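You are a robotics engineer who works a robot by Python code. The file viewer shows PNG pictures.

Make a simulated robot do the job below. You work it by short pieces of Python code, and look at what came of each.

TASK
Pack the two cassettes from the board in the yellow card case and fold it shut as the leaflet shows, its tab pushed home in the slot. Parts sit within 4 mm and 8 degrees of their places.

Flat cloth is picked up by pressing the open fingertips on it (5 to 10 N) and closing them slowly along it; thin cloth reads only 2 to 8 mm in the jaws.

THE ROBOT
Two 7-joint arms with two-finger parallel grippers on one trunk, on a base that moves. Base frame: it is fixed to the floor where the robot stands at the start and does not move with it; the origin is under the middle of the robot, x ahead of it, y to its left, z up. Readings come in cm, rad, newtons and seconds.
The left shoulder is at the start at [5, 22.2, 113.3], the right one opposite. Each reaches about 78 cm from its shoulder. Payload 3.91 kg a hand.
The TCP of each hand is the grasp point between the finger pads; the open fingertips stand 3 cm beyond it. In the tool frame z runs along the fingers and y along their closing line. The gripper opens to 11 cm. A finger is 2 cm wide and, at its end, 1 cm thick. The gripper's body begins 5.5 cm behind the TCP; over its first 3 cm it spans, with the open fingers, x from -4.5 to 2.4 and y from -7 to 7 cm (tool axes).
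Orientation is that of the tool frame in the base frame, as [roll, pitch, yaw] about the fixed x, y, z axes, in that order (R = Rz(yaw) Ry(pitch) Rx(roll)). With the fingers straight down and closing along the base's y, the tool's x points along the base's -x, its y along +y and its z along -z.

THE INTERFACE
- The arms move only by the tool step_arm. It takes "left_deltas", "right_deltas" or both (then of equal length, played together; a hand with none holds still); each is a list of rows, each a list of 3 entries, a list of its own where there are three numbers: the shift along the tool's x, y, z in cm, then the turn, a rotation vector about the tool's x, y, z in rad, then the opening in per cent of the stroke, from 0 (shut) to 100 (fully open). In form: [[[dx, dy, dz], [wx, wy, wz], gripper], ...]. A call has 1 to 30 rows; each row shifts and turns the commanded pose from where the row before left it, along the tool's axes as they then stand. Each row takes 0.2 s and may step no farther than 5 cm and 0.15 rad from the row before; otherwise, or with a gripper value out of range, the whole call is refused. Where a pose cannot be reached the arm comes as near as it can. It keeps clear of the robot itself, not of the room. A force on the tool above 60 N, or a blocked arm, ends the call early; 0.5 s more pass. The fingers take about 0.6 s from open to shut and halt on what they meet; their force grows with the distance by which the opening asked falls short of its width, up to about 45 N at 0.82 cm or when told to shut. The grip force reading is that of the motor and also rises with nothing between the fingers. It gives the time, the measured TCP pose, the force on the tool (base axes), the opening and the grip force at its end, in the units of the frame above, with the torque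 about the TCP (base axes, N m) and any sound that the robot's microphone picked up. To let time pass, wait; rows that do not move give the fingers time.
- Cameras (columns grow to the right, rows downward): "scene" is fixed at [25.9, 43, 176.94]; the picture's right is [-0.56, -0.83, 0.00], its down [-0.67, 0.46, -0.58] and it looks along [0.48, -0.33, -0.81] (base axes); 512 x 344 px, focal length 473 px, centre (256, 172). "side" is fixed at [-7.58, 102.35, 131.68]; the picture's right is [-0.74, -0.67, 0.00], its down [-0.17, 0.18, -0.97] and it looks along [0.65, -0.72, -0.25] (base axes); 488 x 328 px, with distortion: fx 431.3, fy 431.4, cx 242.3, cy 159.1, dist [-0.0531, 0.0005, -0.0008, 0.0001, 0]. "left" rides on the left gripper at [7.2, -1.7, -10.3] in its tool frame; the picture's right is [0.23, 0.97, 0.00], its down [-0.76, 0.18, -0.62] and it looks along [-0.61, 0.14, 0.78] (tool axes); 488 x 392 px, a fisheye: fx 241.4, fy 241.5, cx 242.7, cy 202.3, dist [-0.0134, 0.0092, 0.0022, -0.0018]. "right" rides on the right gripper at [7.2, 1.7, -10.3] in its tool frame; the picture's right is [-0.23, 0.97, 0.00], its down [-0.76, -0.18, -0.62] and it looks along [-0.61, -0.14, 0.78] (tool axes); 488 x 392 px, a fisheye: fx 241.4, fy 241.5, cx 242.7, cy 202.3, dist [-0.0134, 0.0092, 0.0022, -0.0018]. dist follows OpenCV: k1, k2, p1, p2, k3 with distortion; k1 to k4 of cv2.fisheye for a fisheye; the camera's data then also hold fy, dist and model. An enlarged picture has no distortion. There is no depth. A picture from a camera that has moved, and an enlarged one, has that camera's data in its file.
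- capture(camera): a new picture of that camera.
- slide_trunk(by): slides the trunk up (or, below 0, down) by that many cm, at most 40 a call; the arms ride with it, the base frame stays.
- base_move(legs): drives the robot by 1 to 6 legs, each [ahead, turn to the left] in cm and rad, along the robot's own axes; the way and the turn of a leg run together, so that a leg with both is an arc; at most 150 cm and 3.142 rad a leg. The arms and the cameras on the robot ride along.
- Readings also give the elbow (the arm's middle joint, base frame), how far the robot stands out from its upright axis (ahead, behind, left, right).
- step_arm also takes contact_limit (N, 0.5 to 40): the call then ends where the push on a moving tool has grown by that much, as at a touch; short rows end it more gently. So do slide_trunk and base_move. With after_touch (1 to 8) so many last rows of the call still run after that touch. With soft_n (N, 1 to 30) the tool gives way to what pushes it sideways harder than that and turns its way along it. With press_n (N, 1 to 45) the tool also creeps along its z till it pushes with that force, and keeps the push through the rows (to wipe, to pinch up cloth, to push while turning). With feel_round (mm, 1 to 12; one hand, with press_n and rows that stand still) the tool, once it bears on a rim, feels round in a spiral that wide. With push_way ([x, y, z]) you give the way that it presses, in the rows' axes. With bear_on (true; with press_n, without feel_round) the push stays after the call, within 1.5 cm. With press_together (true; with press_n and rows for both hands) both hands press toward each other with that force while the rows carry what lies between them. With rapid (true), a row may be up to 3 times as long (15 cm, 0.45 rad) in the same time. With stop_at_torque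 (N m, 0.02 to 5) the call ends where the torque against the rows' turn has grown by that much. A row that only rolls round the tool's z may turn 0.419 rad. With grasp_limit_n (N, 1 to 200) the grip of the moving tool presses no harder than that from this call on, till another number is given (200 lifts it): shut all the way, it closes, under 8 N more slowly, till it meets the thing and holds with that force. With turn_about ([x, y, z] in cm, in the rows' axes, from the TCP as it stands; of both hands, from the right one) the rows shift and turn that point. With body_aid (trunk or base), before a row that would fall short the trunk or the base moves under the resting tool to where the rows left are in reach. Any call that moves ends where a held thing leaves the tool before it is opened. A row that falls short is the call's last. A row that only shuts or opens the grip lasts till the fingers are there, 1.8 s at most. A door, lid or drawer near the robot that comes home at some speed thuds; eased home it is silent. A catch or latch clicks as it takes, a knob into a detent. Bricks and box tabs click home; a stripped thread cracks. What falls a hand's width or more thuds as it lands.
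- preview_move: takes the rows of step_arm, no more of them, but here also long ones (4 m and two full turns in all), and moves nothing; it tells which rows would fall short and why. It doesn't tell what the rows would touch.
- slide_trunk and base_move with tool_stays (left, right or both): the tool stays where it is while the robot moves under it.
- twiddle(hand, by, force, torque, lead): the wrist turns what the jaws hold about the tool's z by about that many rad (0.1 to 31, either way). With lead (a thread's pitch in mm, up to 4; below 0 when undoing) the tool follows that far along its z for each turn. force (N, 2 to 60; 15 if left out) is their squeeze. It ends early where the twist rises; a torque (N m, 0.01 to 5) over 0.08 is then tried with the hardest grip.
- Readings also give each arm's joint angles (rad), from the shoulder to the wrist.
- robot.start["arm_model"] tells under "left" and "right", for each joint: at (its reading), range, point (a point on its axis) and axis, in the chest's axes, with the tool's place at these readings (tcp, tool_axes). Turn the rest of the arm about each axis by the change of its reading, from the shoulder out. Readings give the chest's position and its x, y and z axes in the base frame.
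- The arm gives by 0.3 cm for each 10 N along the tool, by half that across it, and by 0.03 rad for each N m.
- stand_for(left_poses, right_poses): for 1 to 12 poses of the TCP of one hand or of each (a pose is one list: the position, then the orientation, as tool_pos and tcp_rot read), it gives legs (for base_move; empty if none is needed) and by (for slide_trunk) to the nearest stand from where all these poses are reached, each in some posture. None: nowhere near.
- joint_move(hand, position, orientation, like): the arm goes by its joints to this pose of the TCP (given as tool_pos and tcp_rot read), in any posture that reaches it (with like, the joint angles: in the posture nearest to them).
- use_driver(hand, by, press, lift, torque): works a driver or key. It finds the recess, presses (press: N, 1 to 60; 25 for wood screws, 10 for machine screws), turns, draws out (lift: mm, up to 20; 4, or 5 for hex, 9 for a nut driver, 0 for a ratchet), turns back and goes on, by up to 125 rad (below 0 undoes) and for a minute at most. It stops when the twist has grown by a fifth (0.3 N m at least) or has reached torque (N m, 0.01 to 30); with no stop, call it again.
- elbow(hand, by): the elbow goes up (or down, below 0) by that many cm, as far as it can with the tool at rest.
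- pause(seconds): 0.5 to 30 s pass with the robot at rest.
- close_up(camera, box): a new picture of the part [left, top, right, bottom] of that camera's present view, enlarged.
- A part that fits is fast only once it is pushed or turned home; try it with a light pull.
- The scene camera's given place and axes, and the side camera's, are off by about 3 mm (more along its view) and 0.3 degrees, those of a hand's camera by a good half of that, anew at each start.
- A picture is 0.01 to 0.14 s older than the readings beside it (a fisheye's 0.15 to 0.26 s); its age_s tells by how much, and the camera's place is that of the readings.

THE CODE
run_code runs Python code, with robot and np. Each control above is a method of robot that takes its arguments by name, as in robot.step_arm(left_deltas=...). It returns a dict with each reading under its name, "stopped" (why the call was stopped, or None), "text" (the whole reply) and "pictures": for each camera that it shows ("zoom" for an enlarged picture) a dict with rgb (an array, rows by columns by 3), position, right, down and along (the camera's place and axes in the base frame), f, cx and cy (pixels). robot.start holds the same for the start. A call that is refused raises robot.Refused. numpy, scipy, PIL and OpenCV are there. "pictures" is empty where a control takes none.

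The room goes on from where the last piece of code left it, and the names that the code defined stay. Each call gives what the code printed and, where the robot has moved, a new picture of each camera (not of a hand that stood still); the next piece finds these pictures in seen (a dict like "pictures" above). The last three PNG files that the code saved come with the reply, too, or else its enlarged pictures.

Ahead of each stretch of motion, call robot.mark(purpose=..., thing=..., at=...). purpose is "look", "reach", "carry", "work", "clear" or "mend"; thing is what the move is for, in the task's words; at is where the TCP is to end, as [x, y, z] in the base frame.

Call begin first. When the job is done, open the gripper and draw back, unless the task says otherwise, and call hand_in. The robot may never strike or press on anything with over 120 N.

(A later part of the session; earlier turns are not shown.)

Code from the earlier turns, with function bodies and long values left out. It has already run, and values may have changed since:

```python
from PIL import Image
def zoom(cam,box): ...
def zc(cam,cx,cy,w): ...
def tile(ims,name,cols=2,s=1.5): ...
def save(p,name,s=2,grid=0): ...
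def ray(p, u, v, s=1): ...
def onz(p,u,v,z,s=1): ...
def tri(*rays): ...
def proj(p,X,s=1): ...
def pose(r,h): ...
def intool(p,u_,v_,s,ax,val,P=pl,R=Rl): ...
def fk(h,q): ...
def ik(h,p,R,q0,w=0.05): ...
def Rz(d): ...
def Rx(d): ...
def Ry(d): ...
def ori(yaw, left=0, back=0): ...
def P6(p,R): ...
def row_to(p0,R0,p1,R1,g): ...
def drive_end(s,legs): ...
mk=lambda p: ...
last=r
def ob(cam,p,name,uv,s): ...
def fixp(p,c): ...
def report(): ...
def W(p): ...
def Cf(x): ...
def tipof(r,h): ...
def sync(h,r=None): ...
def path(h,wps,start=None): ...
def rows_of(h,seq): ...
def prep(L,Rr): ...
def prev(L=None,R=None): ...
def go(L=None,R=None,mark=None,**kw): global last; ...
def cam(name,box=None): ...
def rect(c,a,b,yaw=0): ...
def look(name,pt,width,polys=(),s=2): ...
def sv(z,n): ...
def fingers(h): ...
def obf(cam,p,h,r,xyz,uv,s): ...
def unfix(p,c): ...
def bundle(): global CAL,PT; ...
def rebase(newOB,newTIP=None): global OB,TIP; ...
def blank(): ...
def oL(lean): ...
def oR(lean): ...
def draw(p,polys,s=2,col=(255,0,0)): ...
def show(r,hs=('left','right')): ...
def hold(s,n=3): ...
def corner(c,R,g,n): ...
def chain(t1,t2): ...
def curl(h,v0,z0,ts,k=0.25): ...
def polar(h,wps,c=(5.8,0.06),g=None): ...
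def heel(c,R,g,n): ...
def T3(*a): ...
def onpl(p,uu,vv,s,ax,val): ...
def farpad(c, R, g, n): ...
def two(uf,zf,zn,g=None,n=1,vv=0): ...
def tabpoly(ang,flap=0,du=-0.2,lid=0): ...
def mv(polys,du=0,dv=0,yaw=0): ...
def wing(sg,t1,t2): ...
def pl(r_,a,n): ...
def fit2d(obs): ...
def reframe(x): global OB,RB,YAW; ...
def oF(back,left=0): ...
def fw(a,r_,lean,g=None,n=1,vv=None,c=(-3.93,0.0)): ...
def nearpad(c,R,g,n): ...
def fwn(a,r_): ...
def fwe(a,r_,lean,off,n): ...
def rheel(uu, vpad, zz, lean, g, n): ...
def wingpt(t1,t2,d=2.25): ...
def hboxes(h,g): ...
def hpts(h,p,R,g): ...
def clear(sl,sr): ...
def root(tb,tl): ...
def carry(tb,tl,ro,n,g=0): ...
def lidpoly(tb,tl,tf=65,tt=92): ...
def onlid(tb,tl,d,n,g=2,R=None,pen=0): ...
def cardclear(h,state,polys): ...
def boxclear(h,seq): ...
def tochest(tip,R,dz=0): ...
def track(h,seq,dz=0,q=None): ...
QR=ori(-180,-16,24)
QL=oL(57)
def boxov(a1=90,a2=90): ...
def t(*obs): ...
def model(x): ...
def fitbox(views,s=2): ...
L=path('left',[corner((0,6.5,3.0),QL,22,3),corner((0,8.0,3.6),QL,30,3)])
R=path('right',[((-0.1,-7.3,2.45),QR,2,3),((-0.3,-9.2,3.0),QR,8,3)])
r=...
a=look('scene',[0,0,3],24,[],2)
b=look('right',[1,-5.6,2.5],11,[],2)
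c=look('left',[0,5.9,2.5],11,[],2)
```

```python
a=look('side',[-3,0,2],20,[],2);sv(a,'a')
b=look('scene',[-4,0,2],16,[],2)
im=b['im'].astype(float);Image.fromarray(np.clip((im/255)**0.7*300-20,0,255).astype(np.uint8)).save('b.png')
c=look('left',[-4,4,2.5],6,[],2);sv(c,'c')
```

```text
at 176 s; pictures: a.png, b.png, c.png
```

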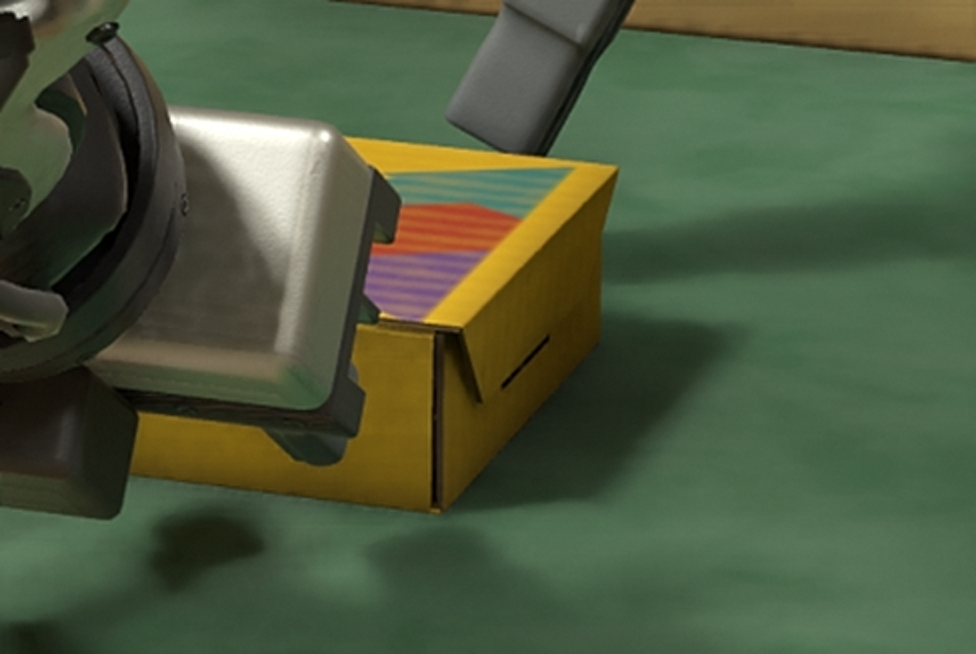

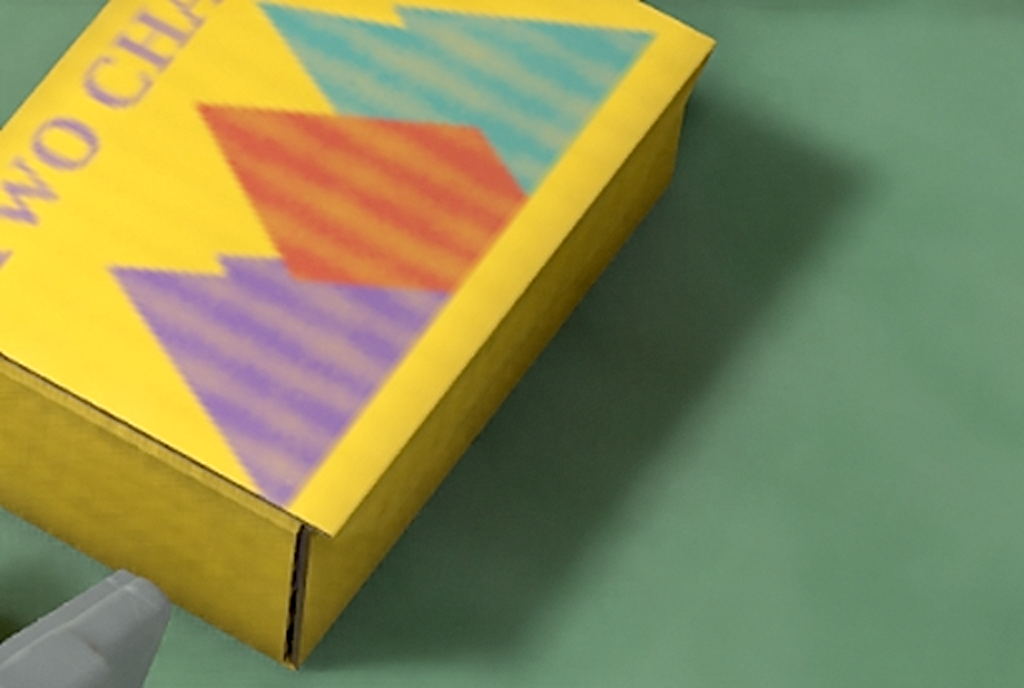

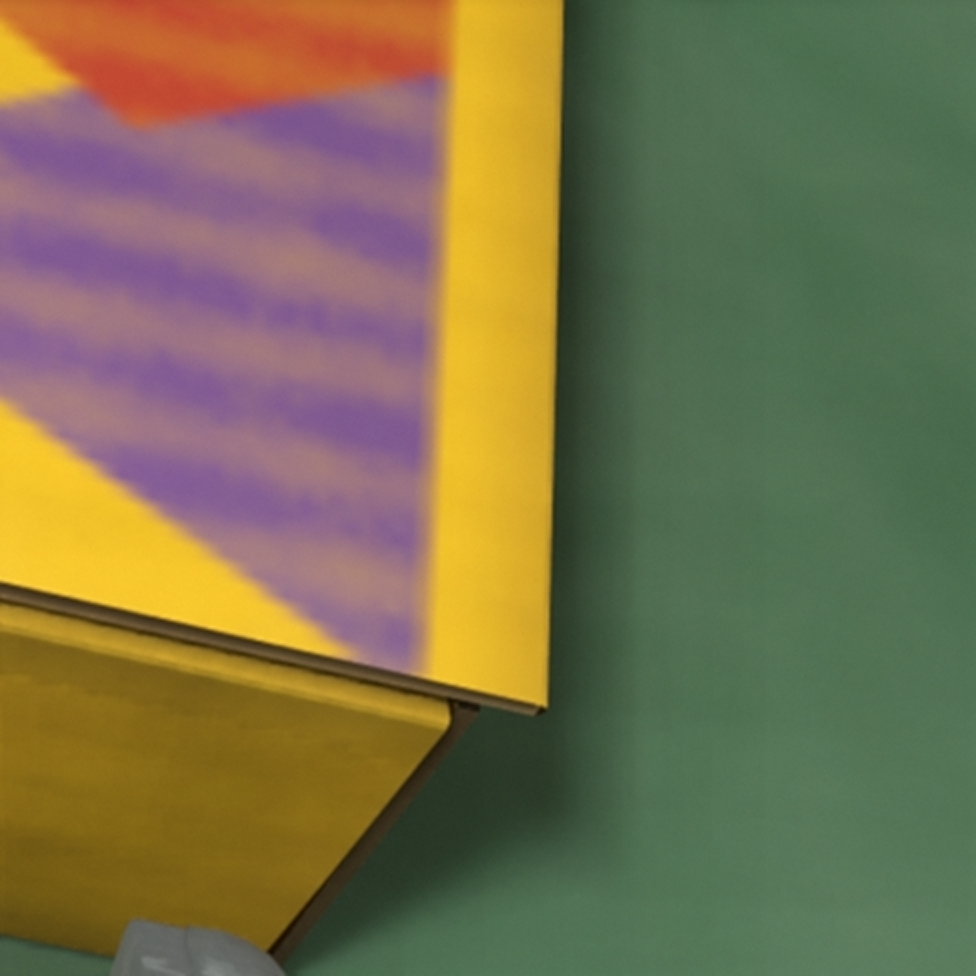

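```python
for dv in (0.2,):
    h_=onpl(a,465,327,2,1,5.7+dv);e_=onpl(a,483,401,2,1,3.72+dv);fb=onpl(a,442,512,2,1,5.7+dv);ft=onpl(a,443,333,2,1,5.7+dv);hr=onpl(a,618,166,2,1,-5.7+dv);br=onpl(a,599,345,2,1,-5.7+dv)
    print(h_,e_,fb,ft,hr,br)
    yawc=(hr[0]-h_[0])/11.4
    print('flap tilt',np.degrees(np.arctan2(e_[0]-h_[0]-yawc*1.98,h_[2]-e_[2])),'front wall tilt',np.degrees(np.arctan2(ft[0]-fb[0],ft[2]-fb[2])))
a=look('side',[-3.6,3,2.2],9,[],2)
im=a['im'].astype(float);Image.fromarray(np.clip((im/255)**0.75*330-20,0,255).astype(np.uint8)).save('a.png')
```

```text
[-4.31  5.9   4.01] [-4.12  3.92  1.82] [-3.91  5.9   0.13] [-3.86  5.9   3.83] [-4.18 -5.5   3.99] [-3.86 -5.5  -0.02]
flap tilt 4.396645369511687 front wall tilt 0.7197891475264776
at 176 s; pictures: a.png
```

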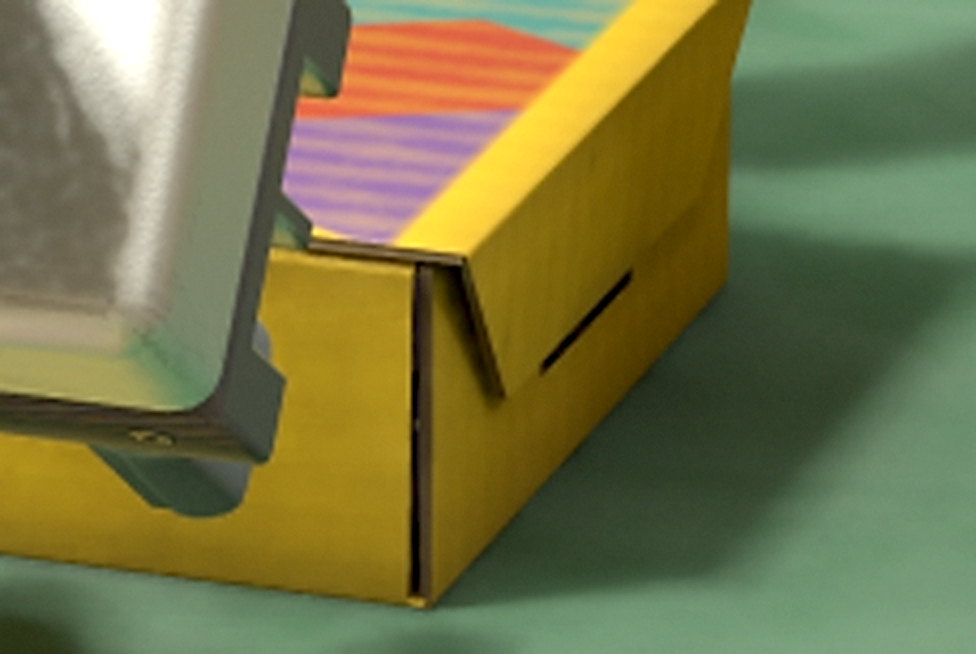

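```python
b0=look('right',[2,-5.6,3],6,[],2);c0=look('left',[2,5.9,3],6,[],2)
r=robot.pause(seconds=5);show(r)
b=look('right',[2,-5.6,3],6,[],2);c=look('left',[2,5.9,3],6,[],2)
tile([b0['im'],b['im'],c0['im'],c['im']],'a.png',2,0.6)
```

```text
left tip [0.01 8.33 2.82] err [ 0.01 -0.22  0.06] rot [-0.2  0.1 -0.2] Fmean [-0.  0. -0.] M [-0.01  0.01 -0.01] gap 3.3 0.0
right tip [-0.17 -9.15  3.07] err [0.13 0.05 0.07] rot [-0.  -0.1 -0.2] Fmean [0.1 0.1 0. ] M [ 0.02  0.05 -0.02] gap 0.87 0.1
   time: 181.0 | elbows [-15.  41.  35.] [-18. -40.  34.]
at 181 s; pictures: scene, side, a.png
```

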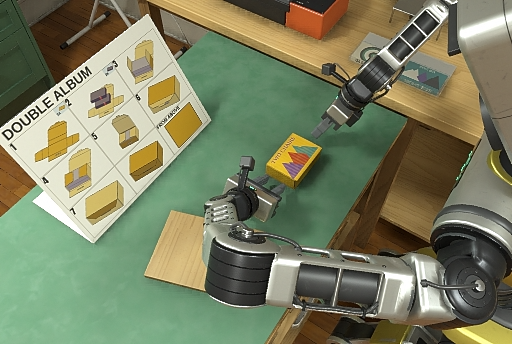

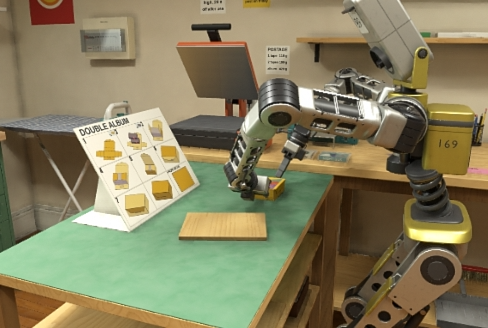

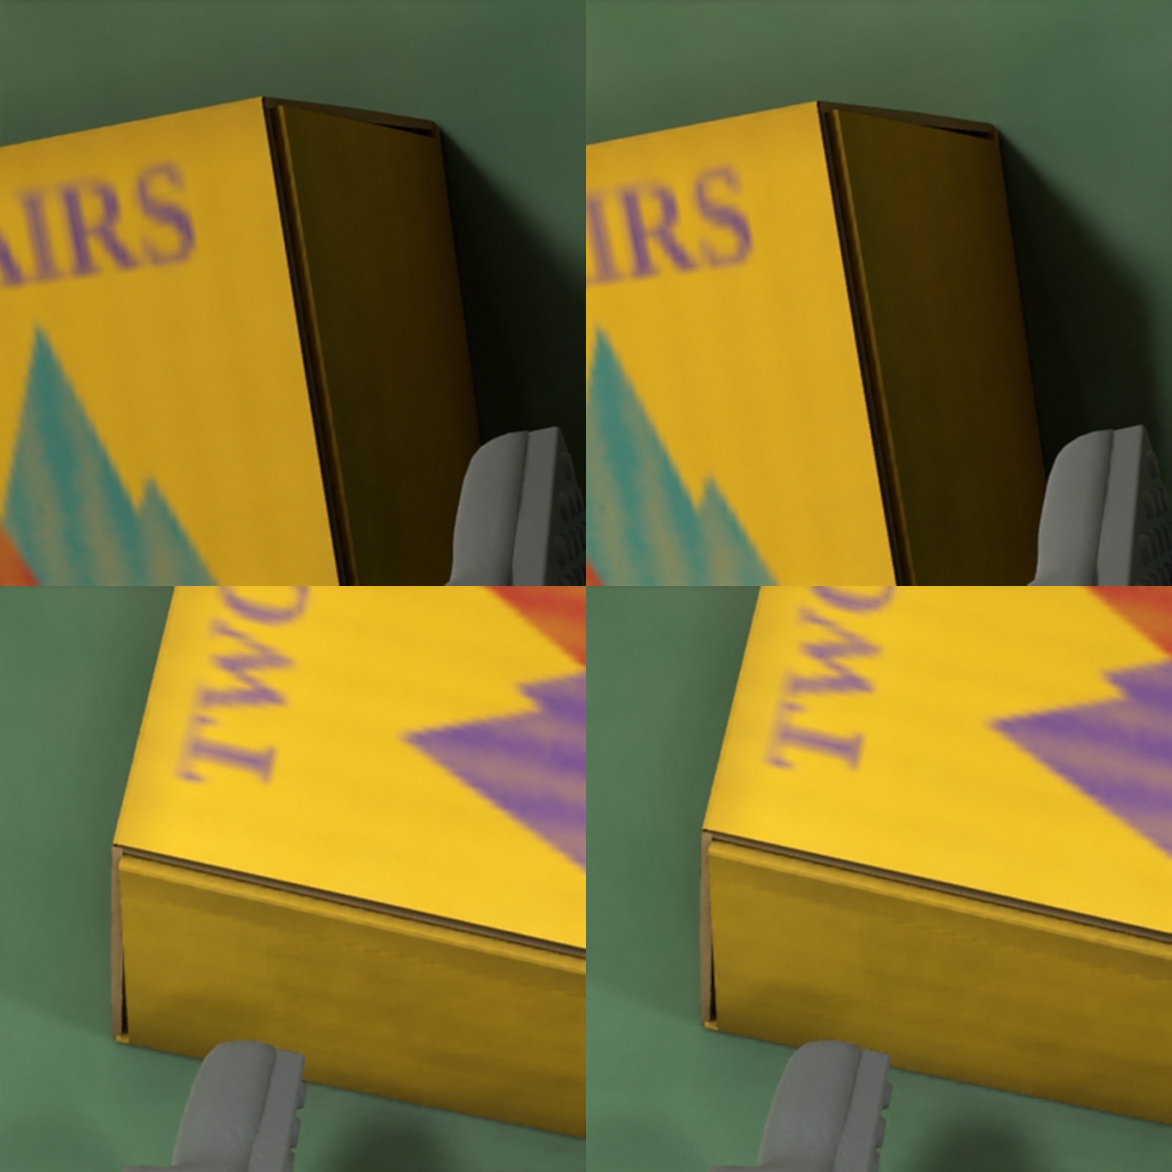

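```python
L=path('left',[((0,9.8,4.2),oL(57),45,2),((0,16.5,14),oL(62),100,5),((0,17.3,15.5),oL(63),100,2)])
R=path('right',[((-0.6,-10.6,4.6),QR,12,2),((-1.8,-16.5,14),ori(-180,-16,20),90,5),((-2,-17.2,15.5),ori(-180,-16,20),100,2)])
print(boxclear('left',L),boxclear('right',R));print(track('right',R),track('left',L))
if 'every' in prev(L,R):
    r=go(L,R,mark=('clear','yellow card case'))
    a=look('scene',[0,0,3],24,[],2);sv(a,'a')
    b=look('side',[0,0,2],20,[],2);sv(b,'b')
    z=cam('scene',[0,10,230,245]);z['im']=draw(z,[],2);sv(z,'c')
```

```text
[2.24, 3.13, 4.81, 7.28, 9.94, 12.41, 14.09, 15.05, 15.66] [2.14, 2.83, 4.03, 5.96, 8.29, 10.5, 12.07, 13.03, 13.66]
(array([ 2.24,  1.13, -2.07,  2.17, -1.41,  1.09,  0.96]), np.float64(4.8569905120921195e-05), np.float64(0.1274170039800837), np.float64(5.74699564741194e-06)) (array([ 2.1 ,  0.84, -2.55,  1.63, -2.84, -0.95,  1.14]), np.float64(4.6262483185593615), np.float64(0.08090052026269312), np.float64(4.6262483185593615))
preview: left hand would fall short: row 3, 4, 5, 6, 7, 9 (row 3: joint 3, 5 at its end (1 is at the shoulder); short by 0.8 cm and 0.0 rad; another posture of the arm reaches the last pose; with body_aid the robot looks for a place from which the rows are in reach)
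at 181 s; pictures: scene, side
```

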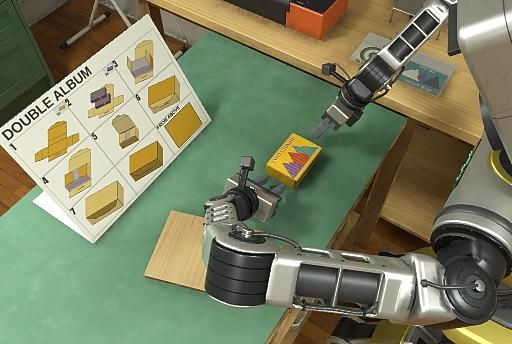

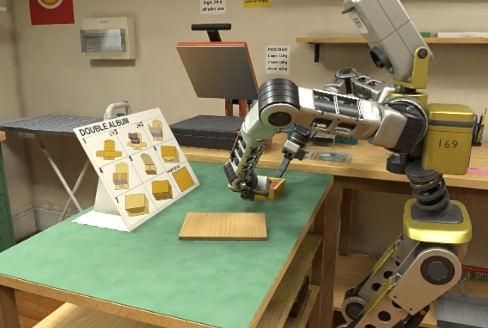

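```python
L=path('left',[((0,9.8,4.6),oL(61),45,2),((0,15.5,14),Rz(4)@oL(78),100,5),((0,16.2,15.5),Rz(4)@oL(81),100,2)])
print(boxclear('left',L),track('left',L));clear(L,R)
if 'every' in prev(L,R):
    r=go(L,R,mark=('clear','yellow card case'))
    a=look('scene',[0,0,3],24,[],2);sv(a,'a')
    b=look('side',[0,0,2],20,[],2);sv(b,'b')
    z=cam('scene',[0,10,230,245]);z['im']=draw(z,[],2);sv(z,'c')
```

```text
[2.32, 3.36, 4.98, 6.96, 9.2, 11.32, 12.82, 13.74, 14.34] (array([ 2.02,  1.  , -2.51,  1.73, -2.73, -0.96,  0.98]), np.float64(1.3526289188378363e-05), np.float64(0.06920465812172272), np.float64(2.7780684297942453e-06))
clearance (16.83, 0, 'finger', 'rail') lowest {'left': (2.69, 'finger'), 'right': (2.89, 'finger')}
preview: every row is in reach
left tip [-0.   15.97 15.47] err [-0.   -0.23 -0.03] rot [0.1 0.2 0.1] F [ 0.2 -1.1  0. ] M [ 0.06 -0.01  0.  ] gap 10.99 0.1
right tip [ -1.84 -17.2   15.42] err [ 0.16 -0.   -0.08] rot [0.1 0.4 0.2] F [-0.3 -0.6 -0.5] M [ 0.01 -0.    0.03] gap 11.04 0.1
   time: 183.1 | elbows [-23.  49.  35.] [-27. -46.  36.]
at 183 s; pictures: scene, right, left, side, a.png, b.png, c.png
```

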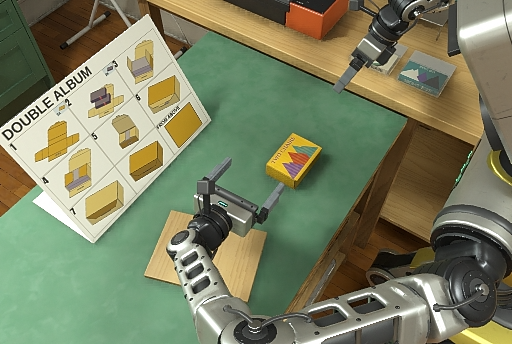

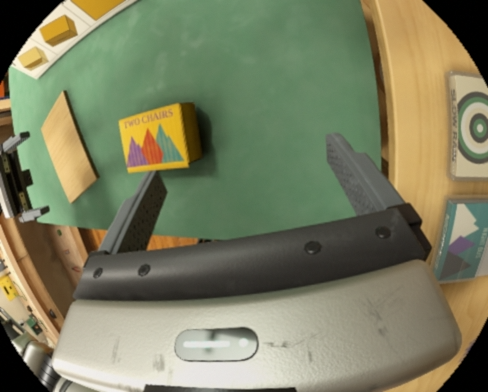

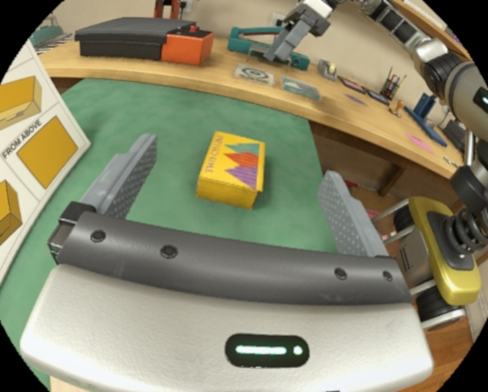

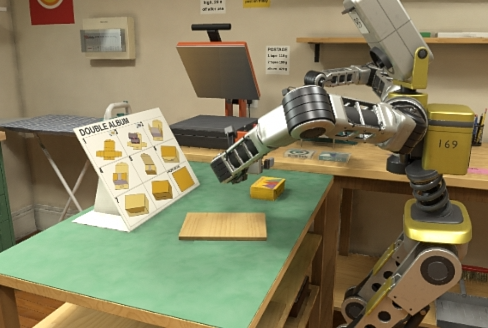

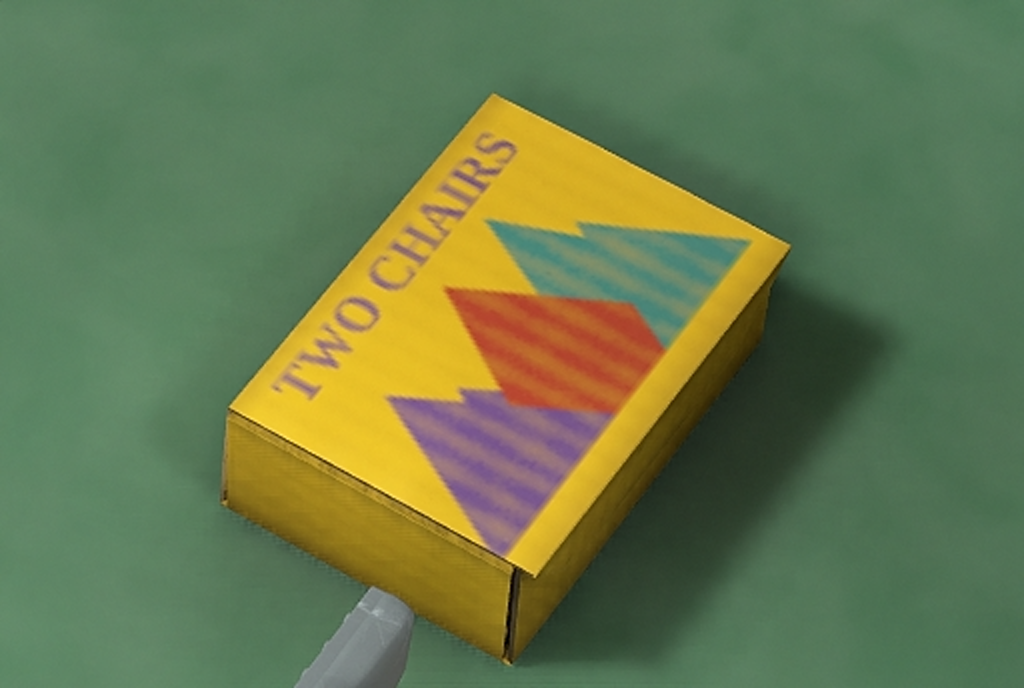

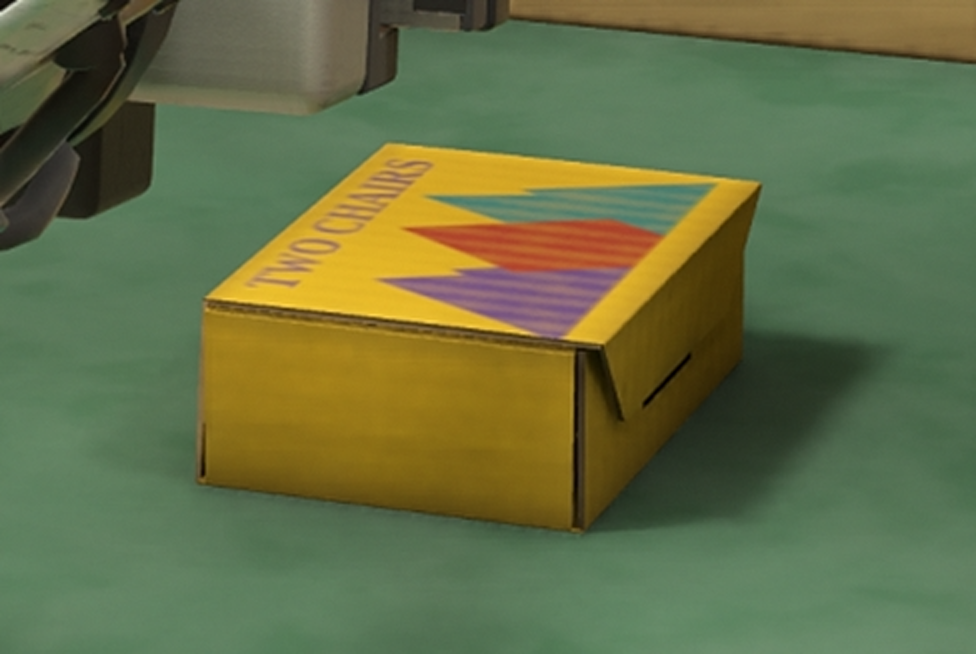

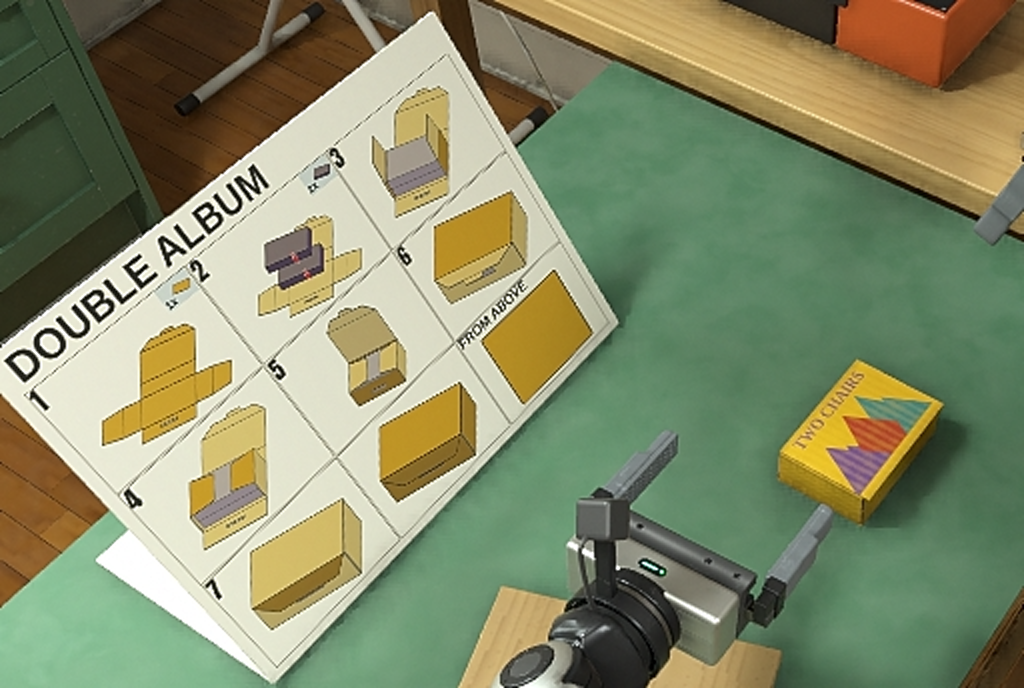

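Request:
hand_in()

```text
Handed in.
```

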